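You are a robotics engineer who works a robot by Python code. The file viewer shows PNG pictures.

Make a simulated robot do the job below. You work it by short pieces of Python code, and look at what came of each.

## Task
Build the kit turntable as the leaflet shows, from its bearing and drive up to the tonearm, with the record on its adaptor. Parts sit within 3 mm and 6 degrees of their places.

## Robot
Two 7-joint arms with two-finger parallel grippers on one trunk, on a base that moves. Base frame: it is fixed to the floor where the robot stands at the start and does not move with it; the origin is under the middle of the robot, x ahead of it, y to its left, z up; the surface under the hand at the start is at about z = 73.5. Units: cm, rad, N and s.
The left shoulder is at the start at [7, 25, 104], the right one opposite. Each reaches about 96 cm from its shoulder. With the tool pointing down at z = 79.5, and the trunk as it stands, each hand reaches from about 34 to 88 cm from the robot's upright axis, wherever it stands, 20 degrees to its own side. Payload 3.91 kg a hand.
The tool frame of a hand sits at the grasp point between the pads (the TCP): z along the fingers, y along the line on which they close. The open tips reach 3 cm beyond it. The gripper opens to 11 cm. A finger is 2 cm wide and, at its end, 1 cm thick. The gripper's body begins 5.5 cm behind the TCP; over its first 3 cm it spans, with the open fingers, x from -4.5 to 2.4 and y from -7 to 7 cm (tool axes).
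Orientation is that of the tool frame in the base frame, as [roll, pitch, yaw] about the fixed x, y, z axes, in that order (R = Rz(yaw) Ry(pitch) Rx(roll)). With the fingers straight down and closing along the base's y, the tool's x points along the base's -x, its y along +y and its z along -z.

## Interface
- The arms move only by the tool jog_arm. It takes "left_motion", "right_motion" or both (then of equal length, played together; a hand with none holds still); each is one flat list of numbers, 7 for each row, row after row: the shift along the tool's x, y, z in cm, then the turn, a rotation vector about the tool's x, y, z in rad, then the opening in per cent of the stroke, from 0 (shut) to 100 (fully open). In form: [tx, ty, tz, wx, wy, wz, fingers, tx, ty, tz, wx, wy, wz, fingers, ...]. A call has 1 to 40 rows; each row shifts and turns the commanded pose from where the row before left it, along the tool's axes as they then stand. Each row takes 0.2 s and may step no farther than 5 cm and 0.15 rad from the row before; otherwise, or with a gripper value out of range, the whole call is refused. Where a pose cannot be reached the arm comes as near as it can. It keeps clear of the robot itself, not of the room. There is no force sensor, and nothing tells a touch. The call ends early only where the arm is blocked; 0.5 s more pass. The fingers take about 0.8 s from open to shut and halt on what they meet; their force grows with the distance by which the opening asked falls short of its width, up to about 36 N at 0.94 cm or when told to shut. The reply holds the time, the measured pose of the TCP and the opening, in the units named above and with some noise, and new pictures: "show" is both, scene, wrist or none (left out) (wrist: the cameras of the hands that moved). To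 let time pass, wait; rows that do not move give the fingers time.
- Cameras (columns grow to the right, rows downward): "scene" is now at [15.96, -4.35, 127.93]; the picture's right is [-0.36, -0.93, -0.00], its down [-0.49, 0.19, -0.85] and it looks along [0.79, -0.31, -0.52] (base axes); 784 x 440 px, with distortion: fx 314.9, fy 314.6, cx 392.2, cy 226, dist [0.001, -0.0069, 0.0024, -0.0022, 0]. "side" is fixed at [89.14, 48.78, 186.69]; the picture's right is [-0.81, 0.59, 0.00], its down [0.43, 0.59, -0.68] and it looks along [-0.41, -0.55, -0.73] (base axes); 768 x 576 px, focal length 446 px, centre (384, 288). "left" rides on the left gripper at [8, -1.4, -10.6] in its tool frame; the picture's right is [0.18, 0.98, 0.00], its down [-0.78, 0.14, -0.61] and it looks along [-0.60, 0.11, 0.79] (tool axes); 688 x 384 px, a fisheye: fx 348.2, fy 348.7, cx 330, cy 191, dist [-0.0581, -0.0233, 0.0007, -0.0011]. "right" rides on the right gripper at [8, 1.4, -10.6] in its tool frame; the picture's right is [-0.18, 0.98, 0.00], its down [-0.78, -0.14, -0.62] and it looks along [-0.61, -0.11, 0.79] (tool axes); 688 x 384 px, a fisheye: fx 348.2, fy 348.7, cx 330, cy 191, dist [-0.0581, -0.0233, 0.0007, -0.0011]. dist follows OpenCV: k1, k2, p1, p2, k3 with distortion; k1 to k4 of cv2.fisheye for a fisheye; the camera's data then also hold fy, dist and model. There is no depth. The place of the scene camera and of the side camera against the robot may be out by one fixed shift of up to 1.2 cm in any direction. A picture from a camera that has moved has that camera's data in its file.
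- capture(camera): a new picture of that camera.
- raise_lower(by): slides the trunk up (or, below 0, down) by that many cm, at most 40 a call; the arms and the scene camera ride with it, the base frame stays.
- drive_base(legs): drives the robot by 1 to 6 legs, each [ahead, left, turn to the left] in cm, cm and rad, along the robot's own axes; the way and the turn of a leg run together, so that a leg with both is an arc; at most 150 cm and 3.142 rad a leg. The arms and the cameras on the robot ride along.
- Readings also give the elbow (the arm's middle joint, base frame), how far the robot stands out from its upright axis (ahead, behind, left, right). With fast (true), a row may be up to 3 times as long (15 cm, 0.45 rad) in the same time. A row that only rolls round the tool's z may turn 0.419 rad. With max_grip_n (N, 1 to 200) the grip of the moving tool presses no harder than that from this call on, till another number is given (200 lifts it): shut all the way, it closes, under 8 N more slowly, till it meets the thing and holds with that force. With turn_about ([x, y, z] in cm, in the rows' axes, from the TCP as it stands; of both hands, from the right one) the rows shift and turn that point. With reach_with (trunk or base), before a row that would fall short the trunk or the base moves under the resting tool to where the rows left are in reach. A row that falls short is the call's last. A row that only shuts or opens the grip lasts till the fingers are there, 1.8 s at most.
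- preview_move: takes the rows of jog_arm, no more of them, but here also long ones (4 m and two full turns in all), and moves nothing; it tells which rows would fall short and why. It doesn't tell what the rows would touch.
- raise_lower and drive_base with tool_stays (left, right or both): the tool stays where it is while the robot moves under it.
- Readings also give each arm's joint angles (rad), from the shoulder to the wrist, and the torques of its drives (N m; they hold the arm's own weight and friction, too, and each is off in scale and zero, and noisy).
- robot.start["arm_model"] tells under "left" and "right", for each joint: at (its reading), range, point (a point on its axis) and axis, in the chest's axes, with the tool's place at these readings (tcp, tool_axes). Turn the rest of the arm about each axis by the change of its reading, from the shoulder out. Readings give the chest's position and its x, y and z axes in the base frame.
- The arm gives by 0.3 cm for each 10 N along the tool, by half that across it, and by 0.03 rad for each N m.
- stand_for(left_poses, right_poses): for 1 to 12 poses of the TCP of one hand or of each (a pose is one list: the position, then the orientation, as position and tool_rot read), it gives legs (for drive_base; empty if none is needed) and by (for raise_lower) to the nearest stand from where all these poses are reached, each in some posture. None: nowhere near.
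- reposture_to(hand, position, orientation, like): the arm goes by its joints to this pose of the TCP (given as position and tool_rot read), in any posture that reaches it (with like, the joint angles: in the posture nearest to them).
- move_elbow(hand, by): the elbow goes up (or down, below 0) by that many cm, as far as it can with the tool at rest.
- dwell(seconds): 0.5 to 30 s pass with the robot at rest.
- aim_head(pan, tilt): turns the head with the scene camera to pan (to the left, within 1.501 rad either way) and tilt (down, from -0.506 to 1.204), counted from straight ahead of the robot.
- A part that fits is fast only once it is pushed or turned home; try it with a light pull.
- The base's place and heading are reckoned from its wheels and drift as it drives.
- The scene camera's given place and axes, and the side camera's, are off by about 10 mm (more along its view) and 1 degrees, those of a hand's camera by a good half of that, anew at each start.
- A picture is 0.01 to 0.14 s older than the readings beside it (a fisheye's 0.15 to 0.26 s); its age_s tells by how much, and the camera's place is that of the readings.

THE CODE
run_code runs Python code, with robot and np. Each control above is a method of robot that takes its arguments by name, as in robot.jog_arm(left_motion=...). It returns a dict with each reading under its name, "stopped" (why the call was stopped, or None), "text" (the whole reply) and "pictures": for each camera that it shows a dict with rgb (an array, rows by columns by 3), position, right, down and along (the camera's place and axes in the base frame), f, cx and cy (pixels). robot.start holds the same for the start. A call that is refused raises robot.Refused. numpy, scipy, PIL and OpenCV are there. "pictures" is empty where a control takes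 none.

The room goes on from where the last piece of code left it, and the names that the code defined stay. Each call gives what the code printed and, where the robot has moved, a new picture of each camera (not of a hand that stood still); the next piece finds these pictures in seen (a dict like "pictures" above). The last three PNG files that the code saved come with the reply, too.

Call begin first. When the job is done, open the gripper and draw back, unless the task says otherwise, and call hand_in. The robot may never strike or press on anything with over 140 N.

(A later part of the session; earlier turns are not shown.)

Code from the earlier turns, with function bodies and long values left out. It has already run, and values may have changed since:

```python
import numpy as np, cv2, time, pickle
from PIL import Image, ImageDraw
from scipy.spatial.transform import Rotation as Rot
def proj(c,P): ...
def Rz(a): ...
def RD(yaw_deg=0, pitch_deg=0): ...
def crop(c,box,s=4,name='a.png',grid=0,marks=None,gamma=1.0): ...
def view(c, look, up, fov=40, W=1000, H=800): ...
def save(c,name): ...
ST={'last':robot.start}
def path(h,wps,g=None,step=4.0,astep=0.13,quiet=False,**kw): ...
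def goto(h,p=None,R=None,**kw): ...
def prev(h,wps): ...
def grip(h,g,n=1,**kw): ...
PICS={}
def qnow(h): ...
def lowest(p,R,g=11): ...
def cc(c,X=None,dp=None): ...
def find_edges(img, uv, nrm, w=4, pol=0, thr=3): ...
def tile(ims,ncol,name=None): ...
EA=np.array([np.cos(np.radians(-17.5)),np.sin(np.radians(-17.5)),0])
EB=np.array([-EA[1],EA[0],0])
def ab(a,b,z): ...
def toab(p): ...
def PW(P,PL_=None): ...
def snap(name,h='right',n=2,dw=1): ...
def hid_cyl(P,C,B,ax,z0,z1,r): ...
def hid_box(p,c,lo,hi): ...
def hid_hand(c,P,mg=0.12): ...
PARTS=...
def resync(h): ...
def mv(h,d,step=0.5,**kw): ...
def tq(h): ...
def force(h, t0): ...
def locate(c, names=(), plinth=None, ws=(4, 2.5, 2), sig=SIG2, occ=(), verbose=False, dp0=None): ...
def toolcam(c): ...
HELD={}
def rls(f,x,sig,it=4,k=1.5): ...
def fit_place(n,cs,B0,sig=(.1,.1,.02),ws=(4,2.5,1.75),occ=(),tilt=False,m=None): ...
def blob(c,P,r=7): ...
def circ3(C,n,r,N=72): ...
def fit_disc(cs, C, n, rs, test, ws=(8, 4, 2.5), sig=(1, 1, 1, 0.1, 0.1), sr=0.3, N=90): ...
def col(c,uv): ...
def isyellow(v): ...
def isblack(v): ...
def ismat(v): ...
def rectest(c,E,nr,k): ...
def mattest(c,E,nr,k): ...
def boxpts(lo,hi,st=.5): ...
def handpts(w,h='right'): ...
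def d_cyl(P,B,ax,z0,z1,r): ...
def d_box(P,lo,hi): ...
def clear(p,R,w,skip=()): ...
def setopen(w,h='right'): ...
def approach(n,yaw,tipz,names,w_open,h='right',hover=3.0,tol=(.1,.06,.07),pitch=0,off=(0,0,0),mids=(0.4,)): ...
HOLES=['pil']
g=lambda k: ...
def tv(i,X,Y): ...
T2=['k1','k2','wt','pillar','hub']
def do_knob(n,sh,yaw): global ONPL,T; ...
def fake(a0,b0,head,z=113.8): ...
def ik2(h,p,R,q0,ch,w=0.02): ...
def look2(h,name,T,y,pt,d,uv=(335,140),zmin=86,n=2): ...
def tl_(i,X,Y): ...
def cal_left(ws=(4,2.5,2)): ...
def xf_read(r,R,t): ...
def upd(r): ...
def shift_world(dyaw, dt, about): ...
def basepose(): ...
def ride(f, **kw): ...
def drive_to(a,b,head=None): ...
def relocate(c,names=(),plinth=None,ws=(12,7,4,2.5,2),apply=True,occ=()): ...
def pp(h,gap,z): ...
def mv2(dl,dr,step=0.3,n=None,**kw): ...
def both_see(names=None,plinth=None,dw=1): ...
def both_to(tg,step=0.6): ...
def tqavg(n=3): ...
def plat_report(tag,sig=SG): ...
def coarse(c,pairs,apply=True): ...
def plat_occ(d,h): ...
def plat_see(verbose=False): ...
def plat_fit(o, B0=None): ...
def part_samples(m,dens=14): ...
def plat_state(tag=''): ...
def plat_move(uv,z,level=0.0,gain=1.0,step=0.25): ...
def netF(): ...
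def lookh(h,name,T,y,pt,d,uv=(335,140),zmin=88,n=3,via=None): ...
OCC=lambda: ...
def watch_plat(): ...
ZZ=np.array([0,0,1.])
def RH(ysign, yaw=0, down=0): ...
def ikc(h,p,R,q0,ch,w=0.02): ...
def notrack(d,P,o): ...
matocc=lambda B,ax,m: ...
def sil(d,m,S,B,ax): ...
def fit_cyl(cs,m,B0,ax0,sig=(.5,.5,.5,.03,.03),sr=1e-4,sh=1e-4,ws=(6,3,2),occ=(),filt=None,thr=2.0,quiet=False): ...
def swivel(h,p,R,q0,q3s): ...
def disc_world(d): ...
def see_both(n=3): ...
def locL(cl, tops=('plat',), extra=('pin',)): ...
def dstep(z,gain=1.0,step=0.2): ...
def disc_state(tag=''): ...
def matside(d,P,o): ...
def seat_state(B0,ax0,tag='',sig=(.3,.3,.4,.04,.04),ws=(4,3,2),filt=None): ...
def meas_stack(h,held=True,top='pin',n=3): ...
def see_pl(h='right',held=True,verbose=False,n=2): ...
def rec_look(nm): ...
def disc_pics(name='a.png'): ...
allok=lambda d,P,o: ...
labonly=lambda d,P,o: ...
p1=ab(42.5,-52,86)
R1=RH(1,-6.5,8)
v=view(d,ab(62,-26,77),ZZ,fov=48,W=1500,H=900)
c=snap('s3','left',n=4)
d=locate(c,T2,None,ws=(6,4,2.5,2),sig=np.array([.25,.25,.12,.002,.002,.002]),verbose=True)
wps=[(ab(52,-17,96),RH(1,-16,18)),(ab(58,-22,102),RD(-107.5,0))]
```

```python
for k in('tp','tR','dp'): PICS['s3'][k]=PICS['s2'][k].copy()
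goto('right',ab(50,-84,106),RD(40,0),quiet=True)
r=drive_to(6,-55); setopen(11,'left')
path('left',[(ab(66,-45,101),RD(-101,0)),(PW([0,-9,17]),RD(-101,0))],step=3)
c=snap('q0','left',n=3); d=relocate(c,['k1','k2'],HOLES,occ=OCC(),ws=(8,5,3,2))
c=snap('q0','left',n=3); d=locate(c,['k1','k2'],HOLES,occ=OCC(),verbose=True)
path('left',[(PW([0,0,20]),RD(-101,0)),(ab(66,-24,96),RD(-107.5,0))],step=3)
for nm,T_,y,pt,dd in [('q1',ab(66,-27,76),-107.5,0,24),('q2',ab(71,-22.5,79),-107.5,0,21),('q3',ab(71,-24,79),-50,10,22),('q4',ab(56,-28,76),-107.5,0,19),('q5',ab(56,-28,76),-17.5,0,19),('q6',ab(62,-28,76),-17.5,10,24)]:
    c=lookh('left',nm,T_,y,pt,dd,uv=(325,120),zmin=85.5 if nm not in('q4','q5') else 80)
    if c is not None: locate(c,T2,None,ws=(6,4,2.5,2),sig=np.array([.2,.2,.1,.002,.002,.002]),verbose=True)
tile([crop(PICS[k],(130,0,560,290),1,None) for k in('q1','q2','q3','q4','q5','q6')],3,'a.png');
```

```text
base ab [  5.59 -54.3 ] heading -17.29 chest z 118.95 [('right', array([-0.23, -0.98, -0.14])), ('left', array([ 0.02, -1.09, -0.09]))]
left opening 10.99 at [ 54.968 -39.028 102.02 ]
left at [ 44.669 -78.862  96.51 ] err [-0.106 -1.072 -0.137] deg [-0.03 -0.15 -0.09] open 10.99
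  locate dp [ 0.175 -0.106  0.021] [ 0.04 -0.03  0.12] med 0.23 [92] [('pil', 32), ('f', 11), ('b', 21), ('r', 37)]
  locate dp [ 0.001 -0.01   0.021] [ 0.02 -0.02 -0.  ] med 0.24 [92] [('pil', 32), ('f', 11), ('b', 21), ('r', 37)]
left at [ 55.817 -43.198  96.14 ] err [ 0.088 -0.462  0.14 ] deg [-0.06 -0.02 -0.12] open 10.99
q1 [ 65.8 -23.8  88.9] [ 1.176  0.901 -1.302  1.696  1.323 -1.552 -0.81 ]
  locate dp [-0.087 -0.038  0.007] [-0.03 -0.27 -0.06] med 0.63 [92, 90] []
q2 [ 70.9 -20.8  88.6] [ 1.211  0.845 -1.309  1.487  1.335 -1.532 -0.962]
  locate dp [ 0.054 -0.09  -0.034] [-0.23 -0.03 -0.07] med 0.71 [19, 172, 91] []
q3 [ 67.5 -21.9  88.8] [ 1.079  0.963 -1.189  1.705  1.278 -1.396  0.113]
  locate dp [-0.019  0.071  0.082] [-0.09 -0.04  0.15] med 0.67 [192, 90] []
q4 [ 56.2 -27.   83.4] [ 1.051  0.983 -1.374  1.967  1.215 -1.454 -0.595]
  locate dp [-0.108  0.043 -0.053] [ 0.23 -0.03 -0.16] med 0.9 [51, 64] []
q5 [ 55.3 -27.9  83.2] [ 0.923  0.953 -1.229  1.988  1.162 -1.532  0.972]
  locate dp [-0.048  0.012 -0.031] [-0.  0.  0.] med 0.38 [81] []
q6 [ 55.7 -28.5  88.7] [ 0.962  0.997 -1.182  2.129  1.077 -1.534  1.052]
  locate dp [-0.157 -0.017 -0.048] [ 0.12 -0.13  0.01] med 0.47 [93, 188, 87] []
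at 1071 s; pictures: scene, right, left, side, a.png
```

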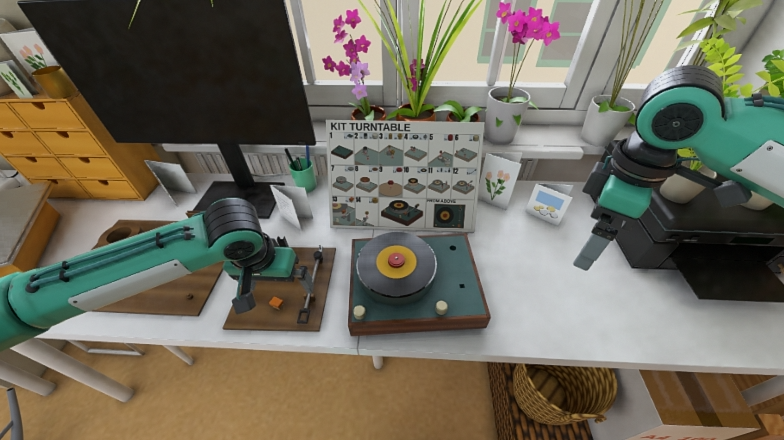

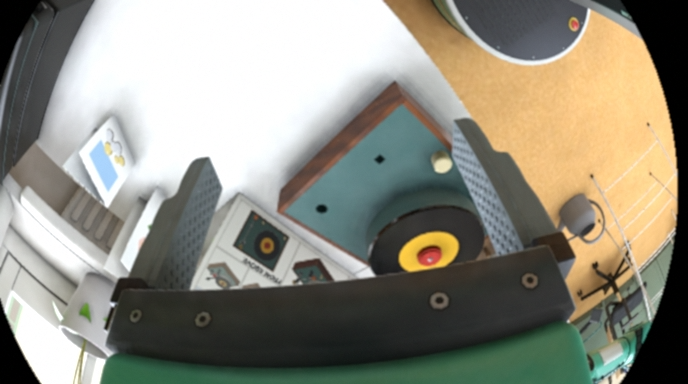

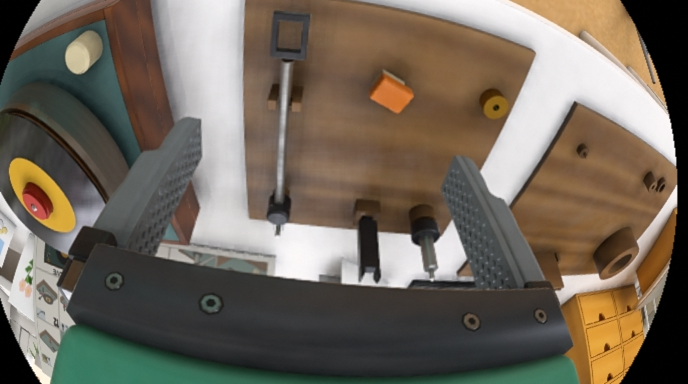

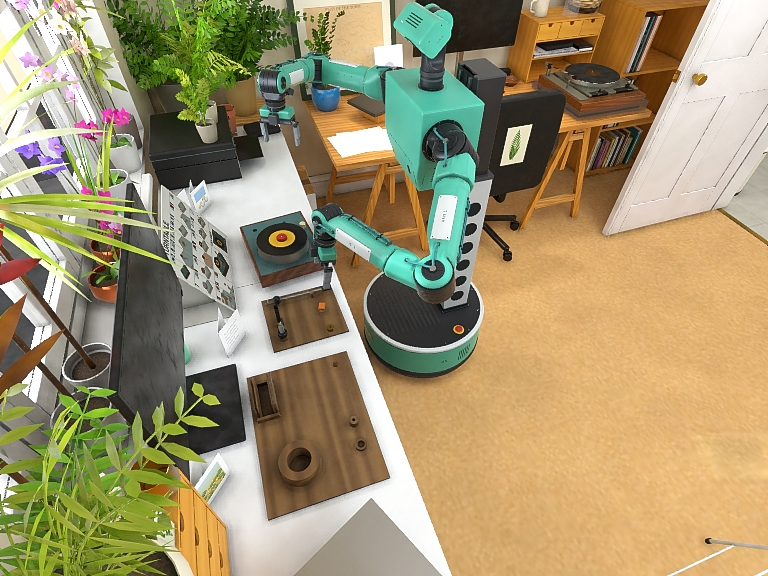

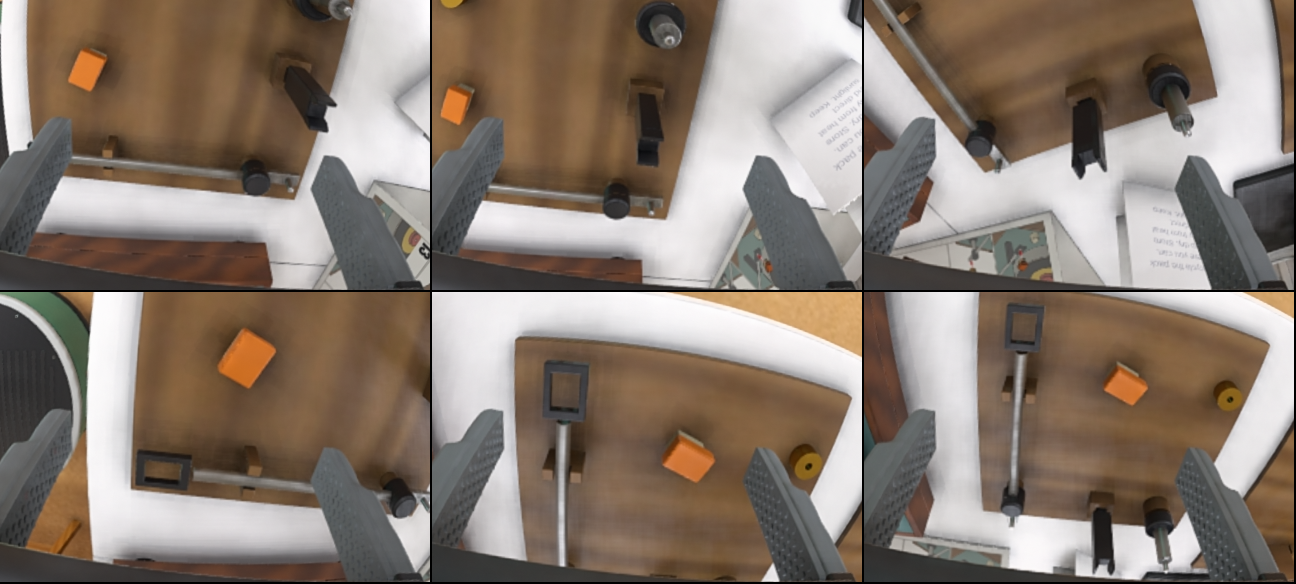

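```python
resync('left'); resync('right')
src='''
# composite parts: lists of ('b',lo,hi) boxes and ('c',base,axis,len,r) cylinders in a local frame; pose = (R,t)
def cm_samples(prims,dens=5,skip=()):
    S=[]
    for i,p in enumerate(prims):
        if p[0]=='b':
            L=np.array(p[2])-np.array(p[1])
            for ax in range(3):
                n=max(2,int(L[ax]*dens))
                for s1 in(0,1):
                    for s2 in(0,1): S+=[(i,0,ax,s1,s2,(k+.5)/n) for k in range(n)]
        else:
            n=max(10,int(2*np.pi*p[4]*dens))
            for lv in(0,1): S+=[(i,1,lv,0,0,2*np.pi*k/n) for k in range(n)]
            n=max(3,int(p[3]*dens))
            for sg in(-1,1): S+=[(i,2,sg,0,0,(k+.5)/n) for k in range(n)]
    return np.array(S)
def cbasis(a):
    a=np.array(a,float); e1=np.cross(a,[0,1.,0]); e1/=np.linalg.norm(e1); return e1,np.cross(a,e1),a
def cm_pts(prims,S,R,t,C):
    Cl=(C-t)@R; P=np.zeros((len(S),3)); T=np.zeros((len(S),3))
    for i,p in enumerate(prims):
        k=np.where(S[:,0]==i)[0]
        if not len(k): continue
        s=S[k]
        if p[0]=='b':
            lo,hi=np.array(p[1],float),np.array(p[2],float); ax=s[:,2].astype(int); f=np.zeros((len(k),3)); r=np.arange(len(k))
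            f[r,ax]=s[:,5]; f[r,(ax+1)%3]=s[:,3]; f[r,(ax+2)%3]=s[:,4]; P[k]=lo+f*(hi-lo); T[k]=np.eye(3)[ax]
        else:
            B=np.array(p[1],float); e1,e2,e3=cbasis(p[2]); d=Cl-B; cx,cy=d@e1,d@e2; sil=s[:,1]==2
            a=np.where(sil,np.arctan2(cy,cx)+s[:,2]*np.arccos(np.clip(p[4]/np.hypot(cx,cy),-1,1)),s[:,5]); z=np.where(sil,s[:,5],s[:,2])*p[3]
            rad=np.cos(a)[:,None]*e1+np.sin(a)[:,None]*e2; P[k]=B+rad*p[4]+z[:,None]*e3; T[k]=np.where(sil[:,None],e3,np.cross(e3,rad))
    return P@R.T+t,T@R.T
def cm_hid(prims,R,t,P,C,g=-.012):
    p=(P-t)@R; c=(C-t)@R; h=np.zeros(len(P),bool)
    for q in prims:
        if q[0]=='b': h|=hid_box(p,c,np.array(q[1])-g,np.array(q[2])+g)
        else:
            e1,e2,e3=cbasis(q[2]); M=np.array([e1,e2,e3]).T; B=np.array(q[1],float); h|=hid_cyl((p-B)@M,(c-B)@M,np.zeros(3),(0,0,1),-g,q[3]+g,q[4]+g)
    return h
def cm_vis(d,prims,S,R,t,occ=(),cocc=()):
    C=d['position']; P,T=cm_pts(prims,S,R,t,C); h=cm_hid(prims,R,t,P,C)|hid_hand(d,P)
    for (B2,ax2,z0,z1,r) in occ: h|=hid_cyl(P,C,B2,ax2,z0,z1,r)
    for (pr,R2,t2) in cocc: h|=cm_hid(pr,R2,t2,P,C,.08)
    v=P-C; h|=(v@d['along'])<0.55*np.linalg.norm(v,axis=1)
    # edges where two pieces meet flush are no edges
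    return P,T,~h
def cm_obs(d,prims,R,t,w,occ=(),cocc=(),thr=2.5,use=None,dens=5):
    S=cm_samples(prims,dens); P,T,v=cm_vis(d,prims,S,R,t,occ,cocc)
    if use is not None: v&=np.isin(S[:,0],use)
    S,P,T=S[v],P[v],T[v]
    if len(S)<4: return None
    uv=proj(d,P); tt=proj(d,P+T*.02)-uv; L=np.linalg.norm(tt,axis=1); nr=np.c_[tt[:,1],-tt[:,0]]/L[:,None]
    E,ok,b=find_edges(d['rgb'].astype(float),uv,nr,w,0,thr)
    # an edge found goes to the nearest model edge only
    D=np.linalg.norm(E[:,None]-uv[None],axis=2); par=np.abs(nr@nr.T)>0.9; perp=np.abs(((E[:,None]-uv[None])*nr[None]).sum(2))
    own=np.abs(((E-uv)*nr).sum(1)); ok&=~((par&(D<3.5)&(perp<own[:,None]-0.8)).any(1))
    if ok.sum()<4: return None
    return S[ok],E[ok],nr[ok],np.clip(b[ok]/10,0.25,1)
def cm_res(d,prims,R,t,o):
    P,_=cm_pts(prims,o[0],R,t,d['position']); return ((proj(d,P)-o[1])*o[2]).sum(1)*o[3]
def cm_fit(ds,build,par,R0,t0,psig=None,sig=(.2,.2,.05,1e-4,1e-4,.03),ws=(4,2.5,2),occ=(),cocc=(),use=None,quiet=False,thr=2.5):
    keys=list(psig or {}); x=np.zeros(6+len(keys)); sg=np.r_[sig,[psig[k] for k in keys]]
    def un(x):
        p=dict(par); p.update({k:par[k]+x[6+i] for i,k in enumerate(keys)}); return p,R0@Rot.from_rotvec(x[3:6]).as_matrix(),t0+R0@x[:3]
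    for w in ws:
        p,R,t=un(x); O=[(d,cm_obs(d,build(p),R,t,w,occ,cocc,thr,use)) for d in ds]; O=[o for o in O if o[1] is not None]
        if not O: print('nothing seen'); break
        def f(x):
            p,R,t=un(x); pr=build(p); return np.concatenate([cm_res(d,pr,R,t,o) for d,o in O])/.8
        x,r=rls(f,x,sg,it=5,k=max(.7,w/3))
    if O and not quiet: print('  pts',[len(o[0]) for d,o in O],'med',round(float(np.median(np.abs(r)))*.8,2))
    return un(x)
def cm_draw(d,prims,R,t,s=6,pad=10,occ=(),cocc=(),extra=None,gamma=.7,use=None,box=None):
    S=cm_samples(prims,9); P,T,v=cm_vis(d,prims,S,R,t,occ,cocc); uv=proj(d,P); k=np.isin(S[:,0],use) if use is not None else np.ones(len(S),bool)
    lo=np.maximum(np.floor(uv[k].min(0)-pad),0); hi=np.minimum(np.ceil(uv[k].max(0)+pad),[688,384]); mk=uv[v]
    if extra is not None: mk=np.vstack([mk,extra])
    if box is None and (hi<=lo).any(): return Image.new('RGB',(8,8))
    return crop(d,box or (lo[0],lo[1],hi[0],hi[1]),s,None,marks=mk if len(mk) else None,gamma=gamma)
def yawof(R): return float(np.degrees(np.arctan2(R[1,0],R[0,0])))
'''
open('/workdir/lib12.py','w').write(src); exec(src)
def plan(d,P,w,hh,res=50,yaw=-17.5,gamma=.7):
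    ea=Rz(np.radians(yaw))@[1,0,0]; eb=Rz(np.radians(yaw))@[0,1,0]; sa=(np.arange(int(w*res))+.5)/res-w/2; sb=hh/2-(np.arange(int(hh*res))+.5)/res
    Q=P+sa[None,:,None]*ea+sb[:,None,None]*eb; uv=proj(d,Q.reshape(-1,3)).reshape(len(sb),len(sa),2).astype(np.float32)
    im=Image.fromarray((255*(cv2.remap(d['rgb'],uv[...,0],uv[...,1],cv2.INTER_CUBIC)/255.)**gamma).astype(np.uint8)); dr_=ImageDraw.Draw(im); a0,b0=P@ea,P@eb
    for a in range(int(np.ceil(a0-w/2)),int(a0+w/2)+1):
        X=(a-a0+w/2)*res; dr_.text((X+2,2),str(a),fill=(255,255,0))
        for b in range(int(np.ceil(b0-hh/2)),int(np.floor(b0+hh/2))+1):
            Y=(hh/2-(b-b0))*res; dr_.line([(X-3,Y),(X+3,Y)],fill=(0,255,255)); dr_.line([(X,Y-3),(X,Y+3)],fill=(0,255,255)); dr_.text((2,Y-5),str(b),fill=(255,255,0))
    return im
print(toab(PARTS['hub']['B']),PARTS['hub'])
tile([plan(cc(PICS[k]),ab(63,-31,76.3),26,5,res=60) for k in('q1','q4','q5','q6')],1,'a.png')
tile([plan(cc(PICS[k]),ab(58,-24.7,76.3),6,6,res=70) for k in('q1','q4','q5','q6')],4,'b.png');
```

```text
[ 71.539 -30.993  74.217] {'B': array([ 58.908, -51.071,  74.217]), 'zs': [0, np.float64(1.1624847318293179), np.float64(3.1840641691514358)], 'rs': [np.float64(0.7), np.float64(1.0562742955180886)], 'fl': [], 'skip': ((0, 0), (0, 1), (0, 2))}
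at 1071 s; pictures: a.png, b.png
```

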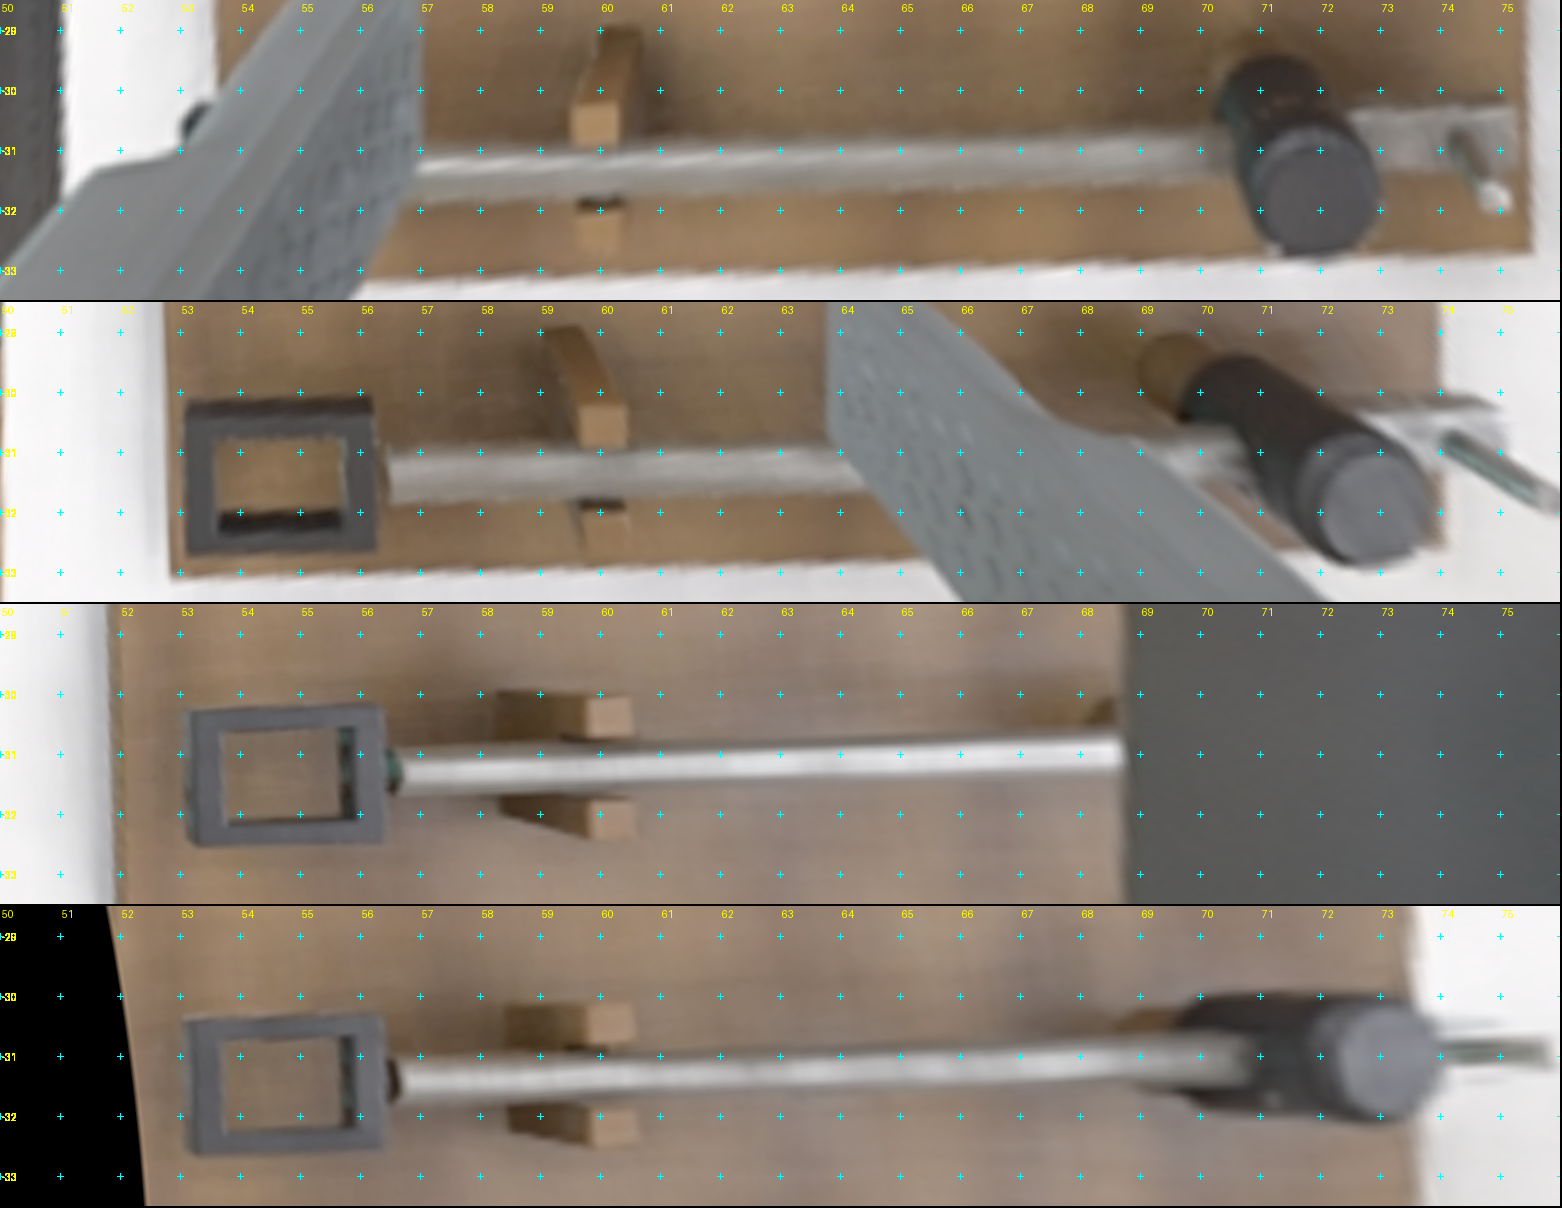

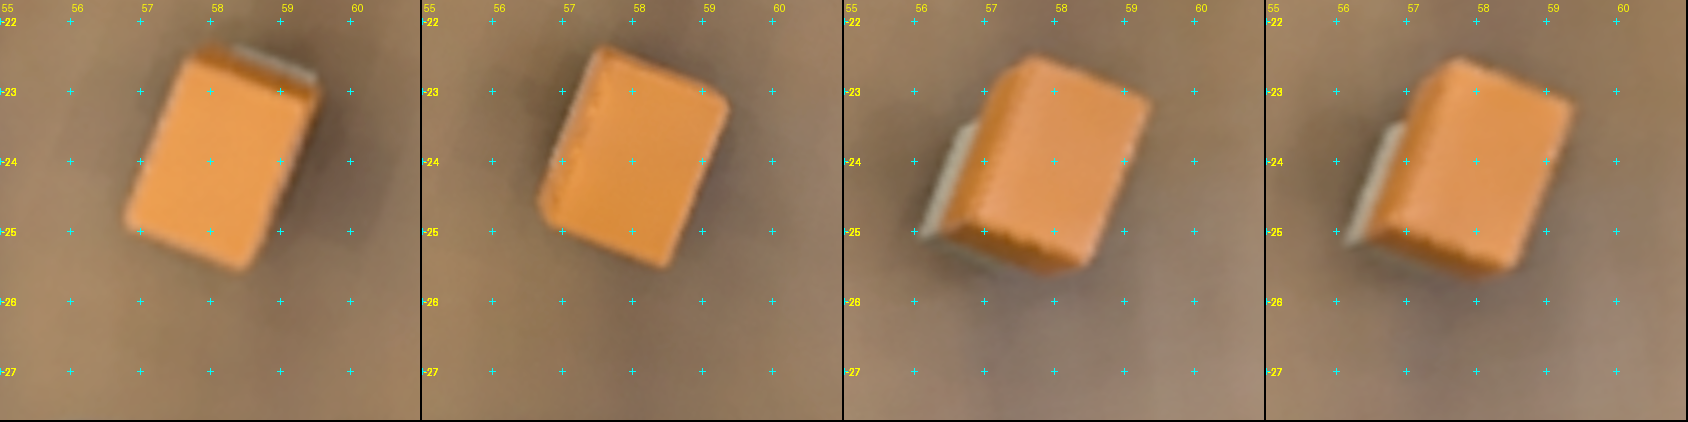

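```python
X_,Y_,Z_=np.eye(3)
def b_arm(p):
    xo0,xo1,xi0,xi1,wo,wi,z0,z1=[p[k] for k in('xo0','xo1','xi0','xi1','wo','wi','hz0','hz1')]
    return [('c',(0,0,0),Z_,p['hh'],p['hr']),('c',(xo1,0,p['tz']),X_,-xo1-p['hr']+.08,p['tr']),
            ('b',(xo0,-wo,z0),(xi0,wo,z1)),('b',(xi1,-wo,z0),(xo1,wo,z1)),('b',(xo0,-wo,z0),(xo1,-wi,z1)),('b',(xo0,wi,z0),(xo1,wo,z1)),
            ('b',(p['hr']-.15,-p['bw'],p['bz0']),(p['bx'],p['bw'],p['bz1'])),('c',(p['px'],0,p['bz1']),Z_,p['ph'],p['pr'])]
ARM=dict(hh=2.02,hr=1.056,tz=.88,tr=.4,xo0=-18.4,xo1=-15.25,xi0=-17.85,xi1=-15.8,wo=1.12,wi=.77,hz0=.45,hz1=.97,bw=.48,bz0=.35,bz1=.72,bx=3.45,px=2.58,ph=1.5,pr=.2)
def b_cart(p): return [('b',(-p['l0'],-p['w0'],0),(p['l0'],p['w0'],p['h0'])),('b',(-p['l1'],-p['w1'],p['h0']),(p['l1'],p['w1'],p['h1']))]
CART=dict(l0=.95,w0=.68,h0=1.15,l1=1.3,w1=.9,h1=2.03)
def b_rest(p): return [('b',(-p['pg'],-p['pg'],0),(p['pg'],p['pg'],p['z0'])),('b',(-p['d'],-p['w'],p['z0']),(p['d'],p['w'],p['z1'])),
                       ('b',(-p['d'],-p['w'],p['z1']),(p['d'],-p['n'],p['z2'])),('b',(-p['d'],p['n'],p['z1']),(p['d'],p['w'],p['z2']))]
REST=dict(pg=.48,z0=1.8,d=.525,w=.85,z1=7.2,z2=8.2,n=.5)
VK=['s0','s1','s2','s3','q1','q2','q3','q4','q5','q6']; ds=[cc(PICS[k]) for k in VK]
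RZ=lambda deg:Rz(np.radians(deg))
CM={}
p,R,t=cm_fit(ds,b_cart,CART,RZ(51.5),ab(58.05,-24.0,74.22),{k:.08 for k in CART},sig=(.2,.2,.01,1e-4,1e-4,.05)); CM['cart']=[p,R,t]; print('cart',toab(t),yawof(R),{k:round(v,3) for k,v in p.items()})
hold=[([('b',(-1.1,-1.1,0),(1.1,1.1,1.4))],RZ(-16),ab(72.3,-22.4,74.22))]
p,R,t=cm_fit(ds,b_rest,REST,RZ(-16),ab(72.3,-22.4,74.22),{k:.06 for k in REST},sig=(.2,.2,.01,.005,.005,.04),cocc=hold,ws=(5,3,2)); CM['rest']=[p,R,t]; print('rest',toab(t),yawof(R),R[:2,2],{k:round(v,3) for k,v in p.items()})
p,R,t=cm_fit(ds,b_arm,ARM,RZ(-15.9),ab(71.54,-30.99,75.38),{k:.06 for k in ARM},sig=(.05,.05,.02,.005,1e-4,.01),ws=(3,2.5,2)); CM['arm']=[p,R,t]; print('arm',toab(t),yawof(R),R[:2,2],{k:round(v,3) for k,v in p.items()})
sel=lambda ks:[cc(PICS[k]) for k in ks]
tile([cm_draw(d,b_cart(CM['cart'][0]),*CM['cart'][1:],s=6) for d in sel(['s3','q4','q5'])]+[cm_draw(d,b_rest(CM['rest'][0]),*CM['rest'][1:],s=4,cocc=hold) for d in sel(['s2','q1','q2','q3','s1'])],4,'a.png')
tile([cm_draw(d,b_arm(CM['arm'][0]),*CM['arm'][1:],s=6,use=[2,3,4,5]) for d in sel(['s0','q4','q5','q6'])]+[cm_draw(d,b_arm(CM['arm'][0]),*CM['arm'][1:],s=6,use=[0,6,7]) for d in sel(['s2','q1','q2','q3'])],4,'b.png');
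```

```text
pts [56, 24, 102, 81, 88, 80, 97, 99] med 0.31
cart [ 58.096 -24.032  74.227] 51.212822911911914 {'l0': np.float64(0.953), 'w0': np.float64(0.72), 'h0': np.float64(1.205), 'l1': np.float64(1.265), 'w1': np.float64(0.923), 'h1': np.float64(2.105)}
  pts [194, 174, 171, 152, 150, 165, 180, 153] med 0.31
rest [ 72.283 -22.432  74.217] -16.028719686891986 [ 0.004 -0.003] {'pg': np.float64(0.558), 'z0': np.float64(1.584), 'd': np.float64(0.552), 'w': np.float64(0.875), 'z1': np.float64(7.283), 'z2': np.float64(8.225), 'n': np.float64(0.518)}
  pts [393, 350, 283, 188, 257, 244, 251, 355, 271, 421] med 0.4
arm [ 71.537 -30.987  75.394] -15.984168320268928 [0.001 0.004] {'hh': np.float64(2.024), 'hr': np.float64(1.062), 'tz': np.float64(1.074), 'tr': np.float64(0.264), 'xo0': np.float64(-18.423), 'xo1': np.float64(-15.281), 'xi0': np.float64(-17.941), 'xi1': np.float64(-15.726), 'wo': np.float64(1.12), 'wi': np.float64(0.766), 'hz0': np.float64(0.583), 'hz1': np.float64(1.108), 'bw': np.float64(0.503), 'bz0': np.float64(0.242), 'bz1': np.float64(0.752), 'bx': np.float64(3.543), 'px': np.float64(2.797), 'ph': np.float64(1.366), 'pr': np.float64(0.217)}
at 1071 s; pictures: a.png, b.png
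```

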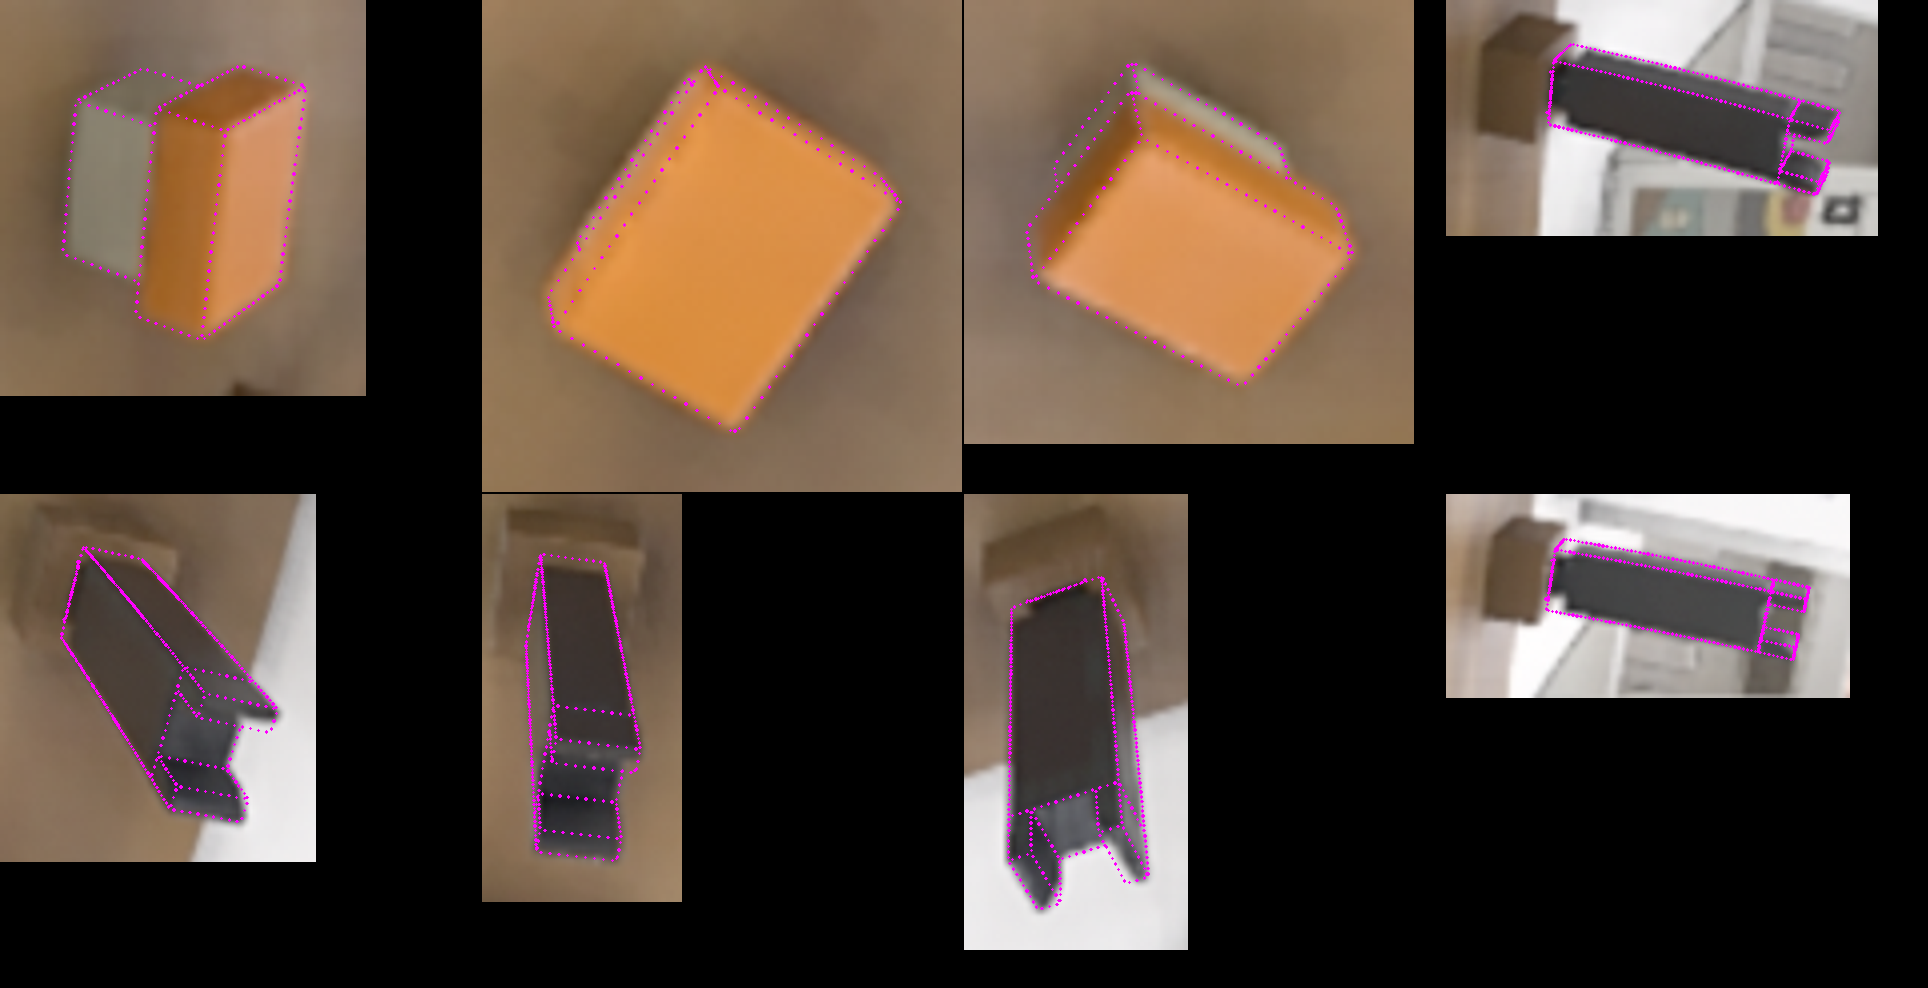

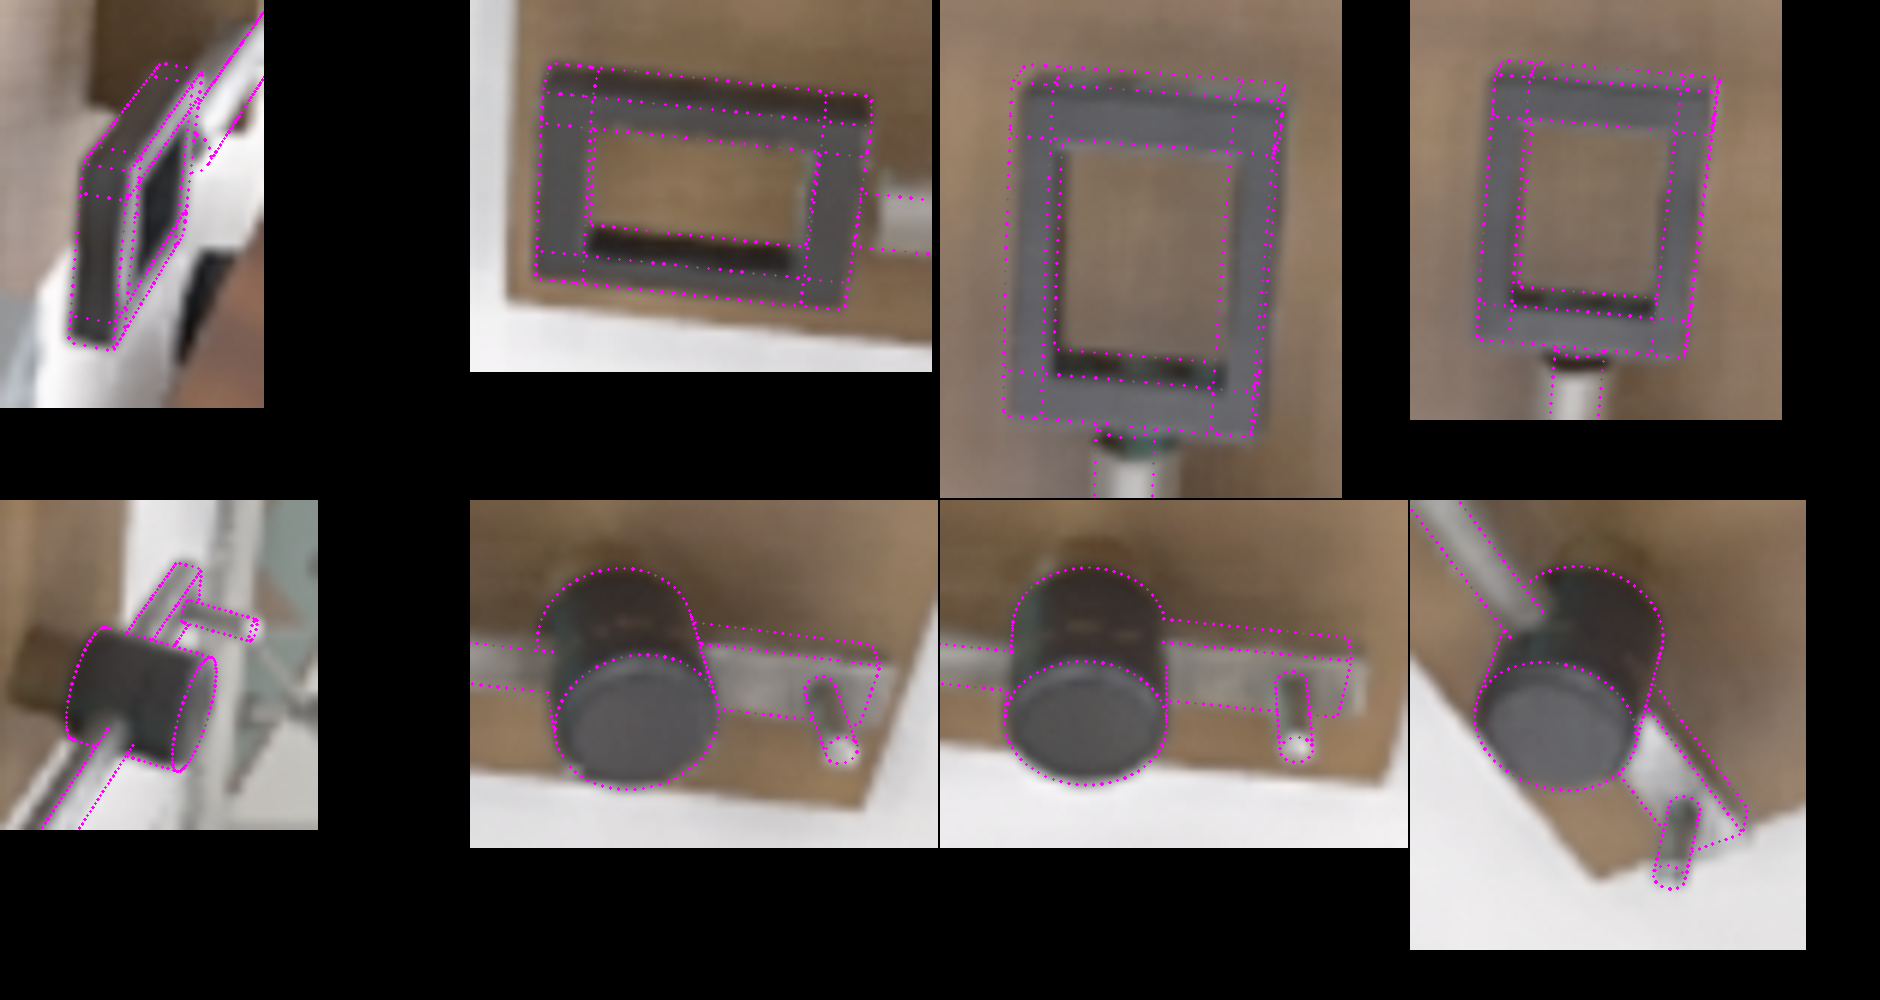

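```python
p0=dict(CM['rest'][0],z0=2.02,pg=.5)
p,R,t=cm_fit(ds,b_rest,p0,*CM['rest'][1:],{k:.04 for k in REST},sig=(.1,.1,.01,.005,.005,.04),cocc=hold,ws=(2,1.75)); CM['rest']=[p,R,t]; print('rest',toab(t),yawof(R),R[:2,2],{k:round(float(v),3) for k,v in p.items()})
p0=dict(CM['arm'][0],tr=.39,tz=.88,bx=3.75,xi0=-17.88,xi1=-15.8)
p,R,t=cm_fit(ds,b_arm,p0,*CM['arm'][1:],{k:.03 for k in ARM if k!='tr'},sig=(.03,.03,.01,.005,1e-4,.01),ws=(1.75,1.75)); CM['arm']=[p,R,t]; print('arm',toab(t),yawof(R),R[:2,2],{k:round(float(v),3) for k,v in p.items()})
BUILD=dict(rest=b_rest,arm=b_arm,cart=b_cart); PR=lambda n:BUILD[n](CM[n][0])
def cm_see(n,h='left',cocc=(),sig=(.12,.12,.04,1e-4,1e-4,.01),ws=(4,2.5,2),use=None,npic=3):
    c=snap(None,h,n=npic); d=cc(c); _,R,t=cm_fit([d],BUILD[n],*CM[n],sig=sig,ws=ws,cocc=cocc,use=use,quiet=True); return c,d,R,t
def cm_approach(n,Gl,Rl,w,hover=(5.,1.5,0),h='left',cocc=(),tol=(.1,.06,.12),use=None):
    # Gl, Rl: the TCP's pose in the part's frame
    _,R,t=CM[n]; Rg=R@Rl; G=t+R@np.array(Gl); setopen(w,h); path(h,[(G+[0,0,hover[0]],Rg)],step=2.5,quiet=True)
    for i,z in enumerate(list(hover)+[0,0,0]):
        c,d,R2,t2=cm_see(n,h,cocc,use=use); e=t2+R2@np.array(Gl)-d['tp_']; rot=np.degrees(Rot.from_matrix(R2@Rl@d['tR_'].T).as_rotvec())
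        print('  z',z,'to go (tool)',d['tR_'].T@e,'rot',rot.round(2))
        if z==0 and (np.abs(d['tR_'].T@e)<tol).all(): break
        if i==len(hover)+2: break
        zn=(list(hover)+[0,0,0])[i+1]; mv(h,e+[0,0,zn],0.6)
    HELD.clear(); HELD.update(n=n,R=d['tR_'].T@R2,t=d['tR_'].T@(t2-d['tp_']))
    return c,d,R2,t2
def cm_inhand(c,sig=(.1,.1,.03,.01,.01,.01),ws=(4,2.5,2),use=None,store=True):
    n=HELD['n']; _,R,t=cm_fit([toolcam(c)],BUILD[n],CM[n][0],HELD['R'],HELD['t'],sig=sig,ws=ws,use=use,quiet=True)
    print('  in hand t',t,'moved',(t-HELD['t']).round(3),'turned',np.degrees(Rot.from_matrix(R@HELD['R'].T).as_rotvec()).round(2))
    if store: HELD.update(R=R,t=t)
    return R,t
goto('left',ab(66,-24,94),RD(-106,0),quiet=True)
c,d,R2,t2=cm_approach('rest',(0,0,3.8+3.04),RD(-90,0),3.0,hover=(5.5,2.5,0),cocc=hold)
cm_draw(d,PR('rest'),R2,t2,s=6,pad=30,cocc=hold).save('a.png')
```

```text
pts [191, 170, 175, 141, 148, 167, 173, 150] med 0.26
rest [ 72.291 -22.43   74.218] -16.00364858546618 [ 0.002 -0.003] {'pg': 0.52, 'z0': 2.029, 'd': 0.549, 'w': 0.878, 'z1': 7.291, 'z2': 8.224, 'n': 0.511}
  pts [386, 356, 280, 196, 261, 246, 255, 355, 260, 424] med 0.36
arm [ 71.547 -31.018  75.387] -16.054500385785282 [0.002 0.007] {'hh': 2.015, 'hr': 1.068, 'tz': 0.911, 'tr': 0.39, 'xo0': -18.432, 'xo1': -15.285, 'xi0': -17.937, 'xi1': -15.744, 'wo': 1.119, 'wi': 0.764, 'hz0': 0.592, 'hz1': 1.122, 'bw': 0.513, 'bz0': 0.228, 'bz1': 0.736, 'bx': 3.77, 'px': 2.821, 'ph': 1.343, 'pr': 0.219}
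left opening 3.02 at [ 56.021 -42.734  94.25 ]
  z 5.5 to go (tool) [-0.191 -0.061  5.577] rot [0.12 0.06 0.72]
  z 2.5 to go (tool) [ 0.05  -0.025  2.573] rot [0.23 0.03 0.5 ]
  z 0 to go (tool) [-0.032 -0.014 -0.117] rot [0.23 0.04 0.09]
at 1081 s; pictures: scene, left, side, a.png
```

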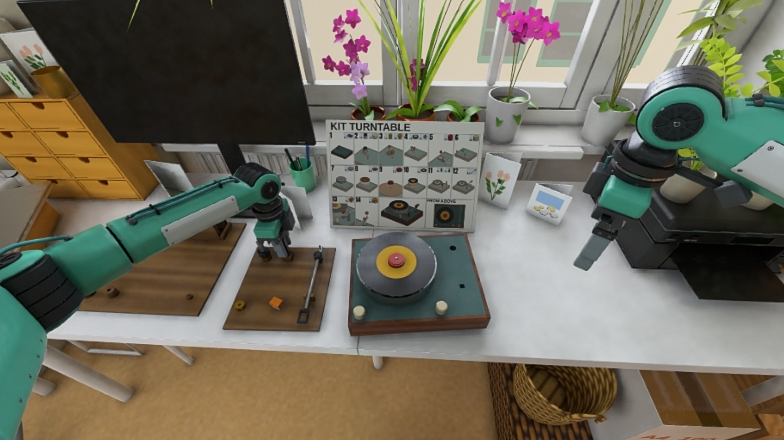

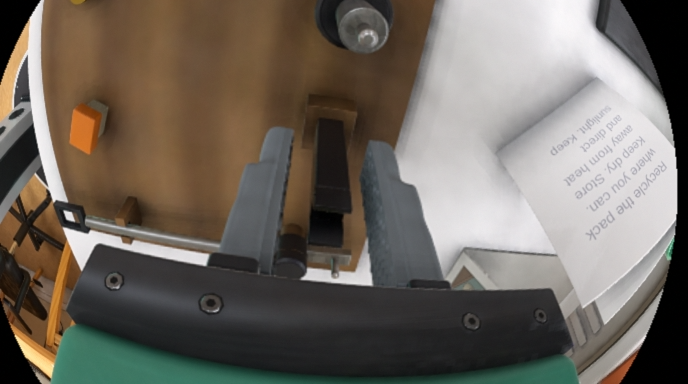

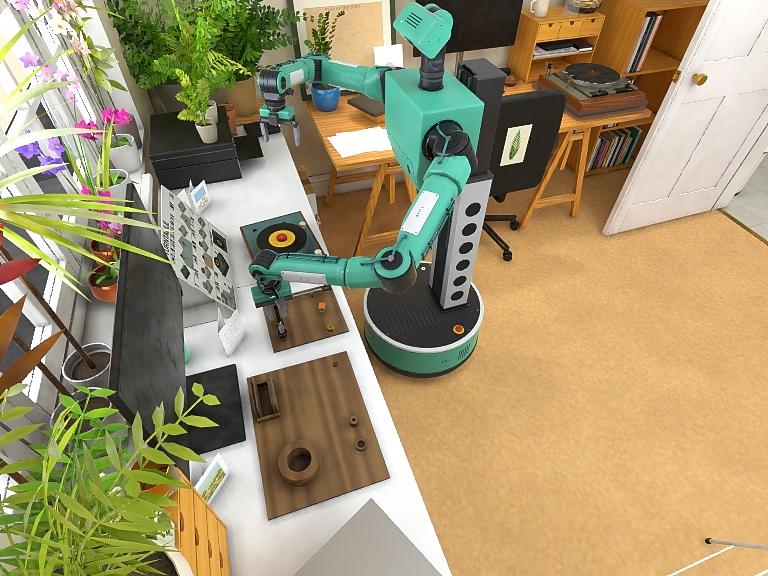

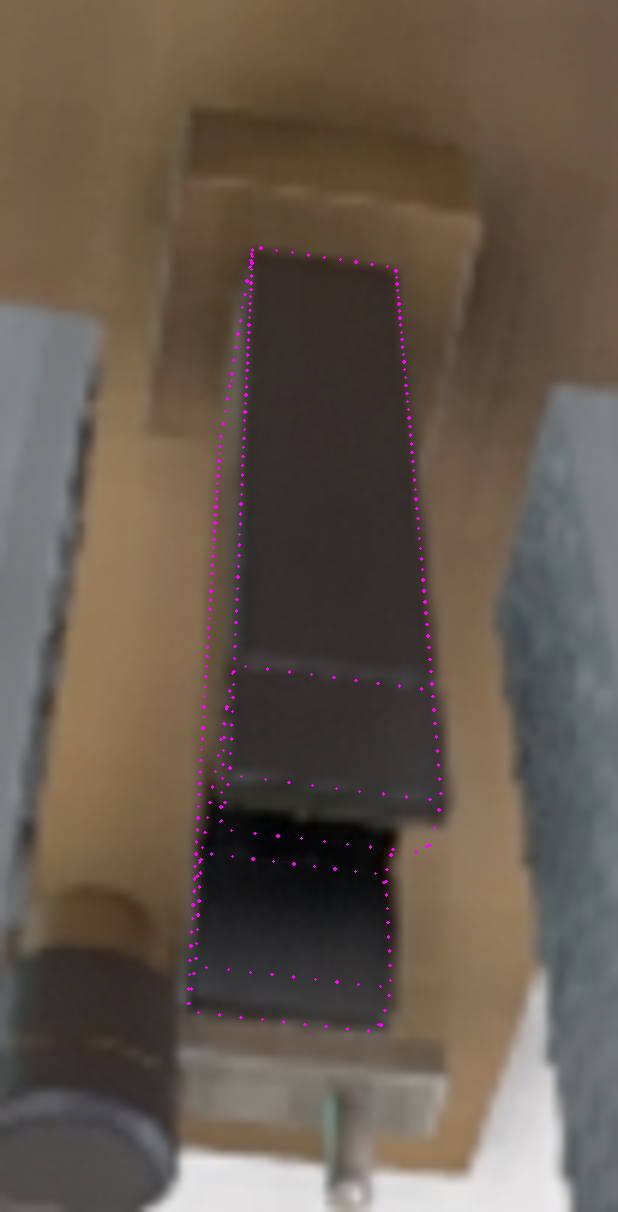

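```python
h='left'; setopen(1.7,h); t0=tq(h); grip(h,0,max_grip_n=15); c=snap(None,h,dw=2); print(c['open'],force(h,t0).round(1)); cm_inhand(c,sig=(.08,.08,.02,.005,.005,.01))
mv(h,(0,0,2.5),0.3); print(force(h,t0).round(1)); mv(h,(0,0,7),1.0); mv(h,EA*6+EB*-3,1.5); c=snap('restheld',h,n=4); cm_inhand(c,sig=(.08,.05,.02,.005,.005,.005),ws=(3,2,1.75))
tile([cm_draw(toolcam(c),PR('rest'),HELD['R'],HELD['t'],s=10,box=(295,85,370,185)),crop(c,(295,85,370,185),10,None,gamma=.6)],2,'a.png');
```

```text
left opening 1.7 at [ 62.186 -43.003  80.99 ]
left opening 1.16 at [ 62.174 -43.043  80.99 ]
1.16 [ 0.1  0.1 -0.2]
  in hand t [ 0.029 -0.026  6.709] moved [ 0.035 -0.    -0.013] turned [ 0.19  0.1  -0.3 ]
[-0.4  0.2  1.4]
  in hand t [-0.009 -0.029  6.705] moved [-0.038 -0.004 -0.004] turned [-0.01 -0.31 -0.05]
at 1090 s; pictures: scene, left, side, a.png
```

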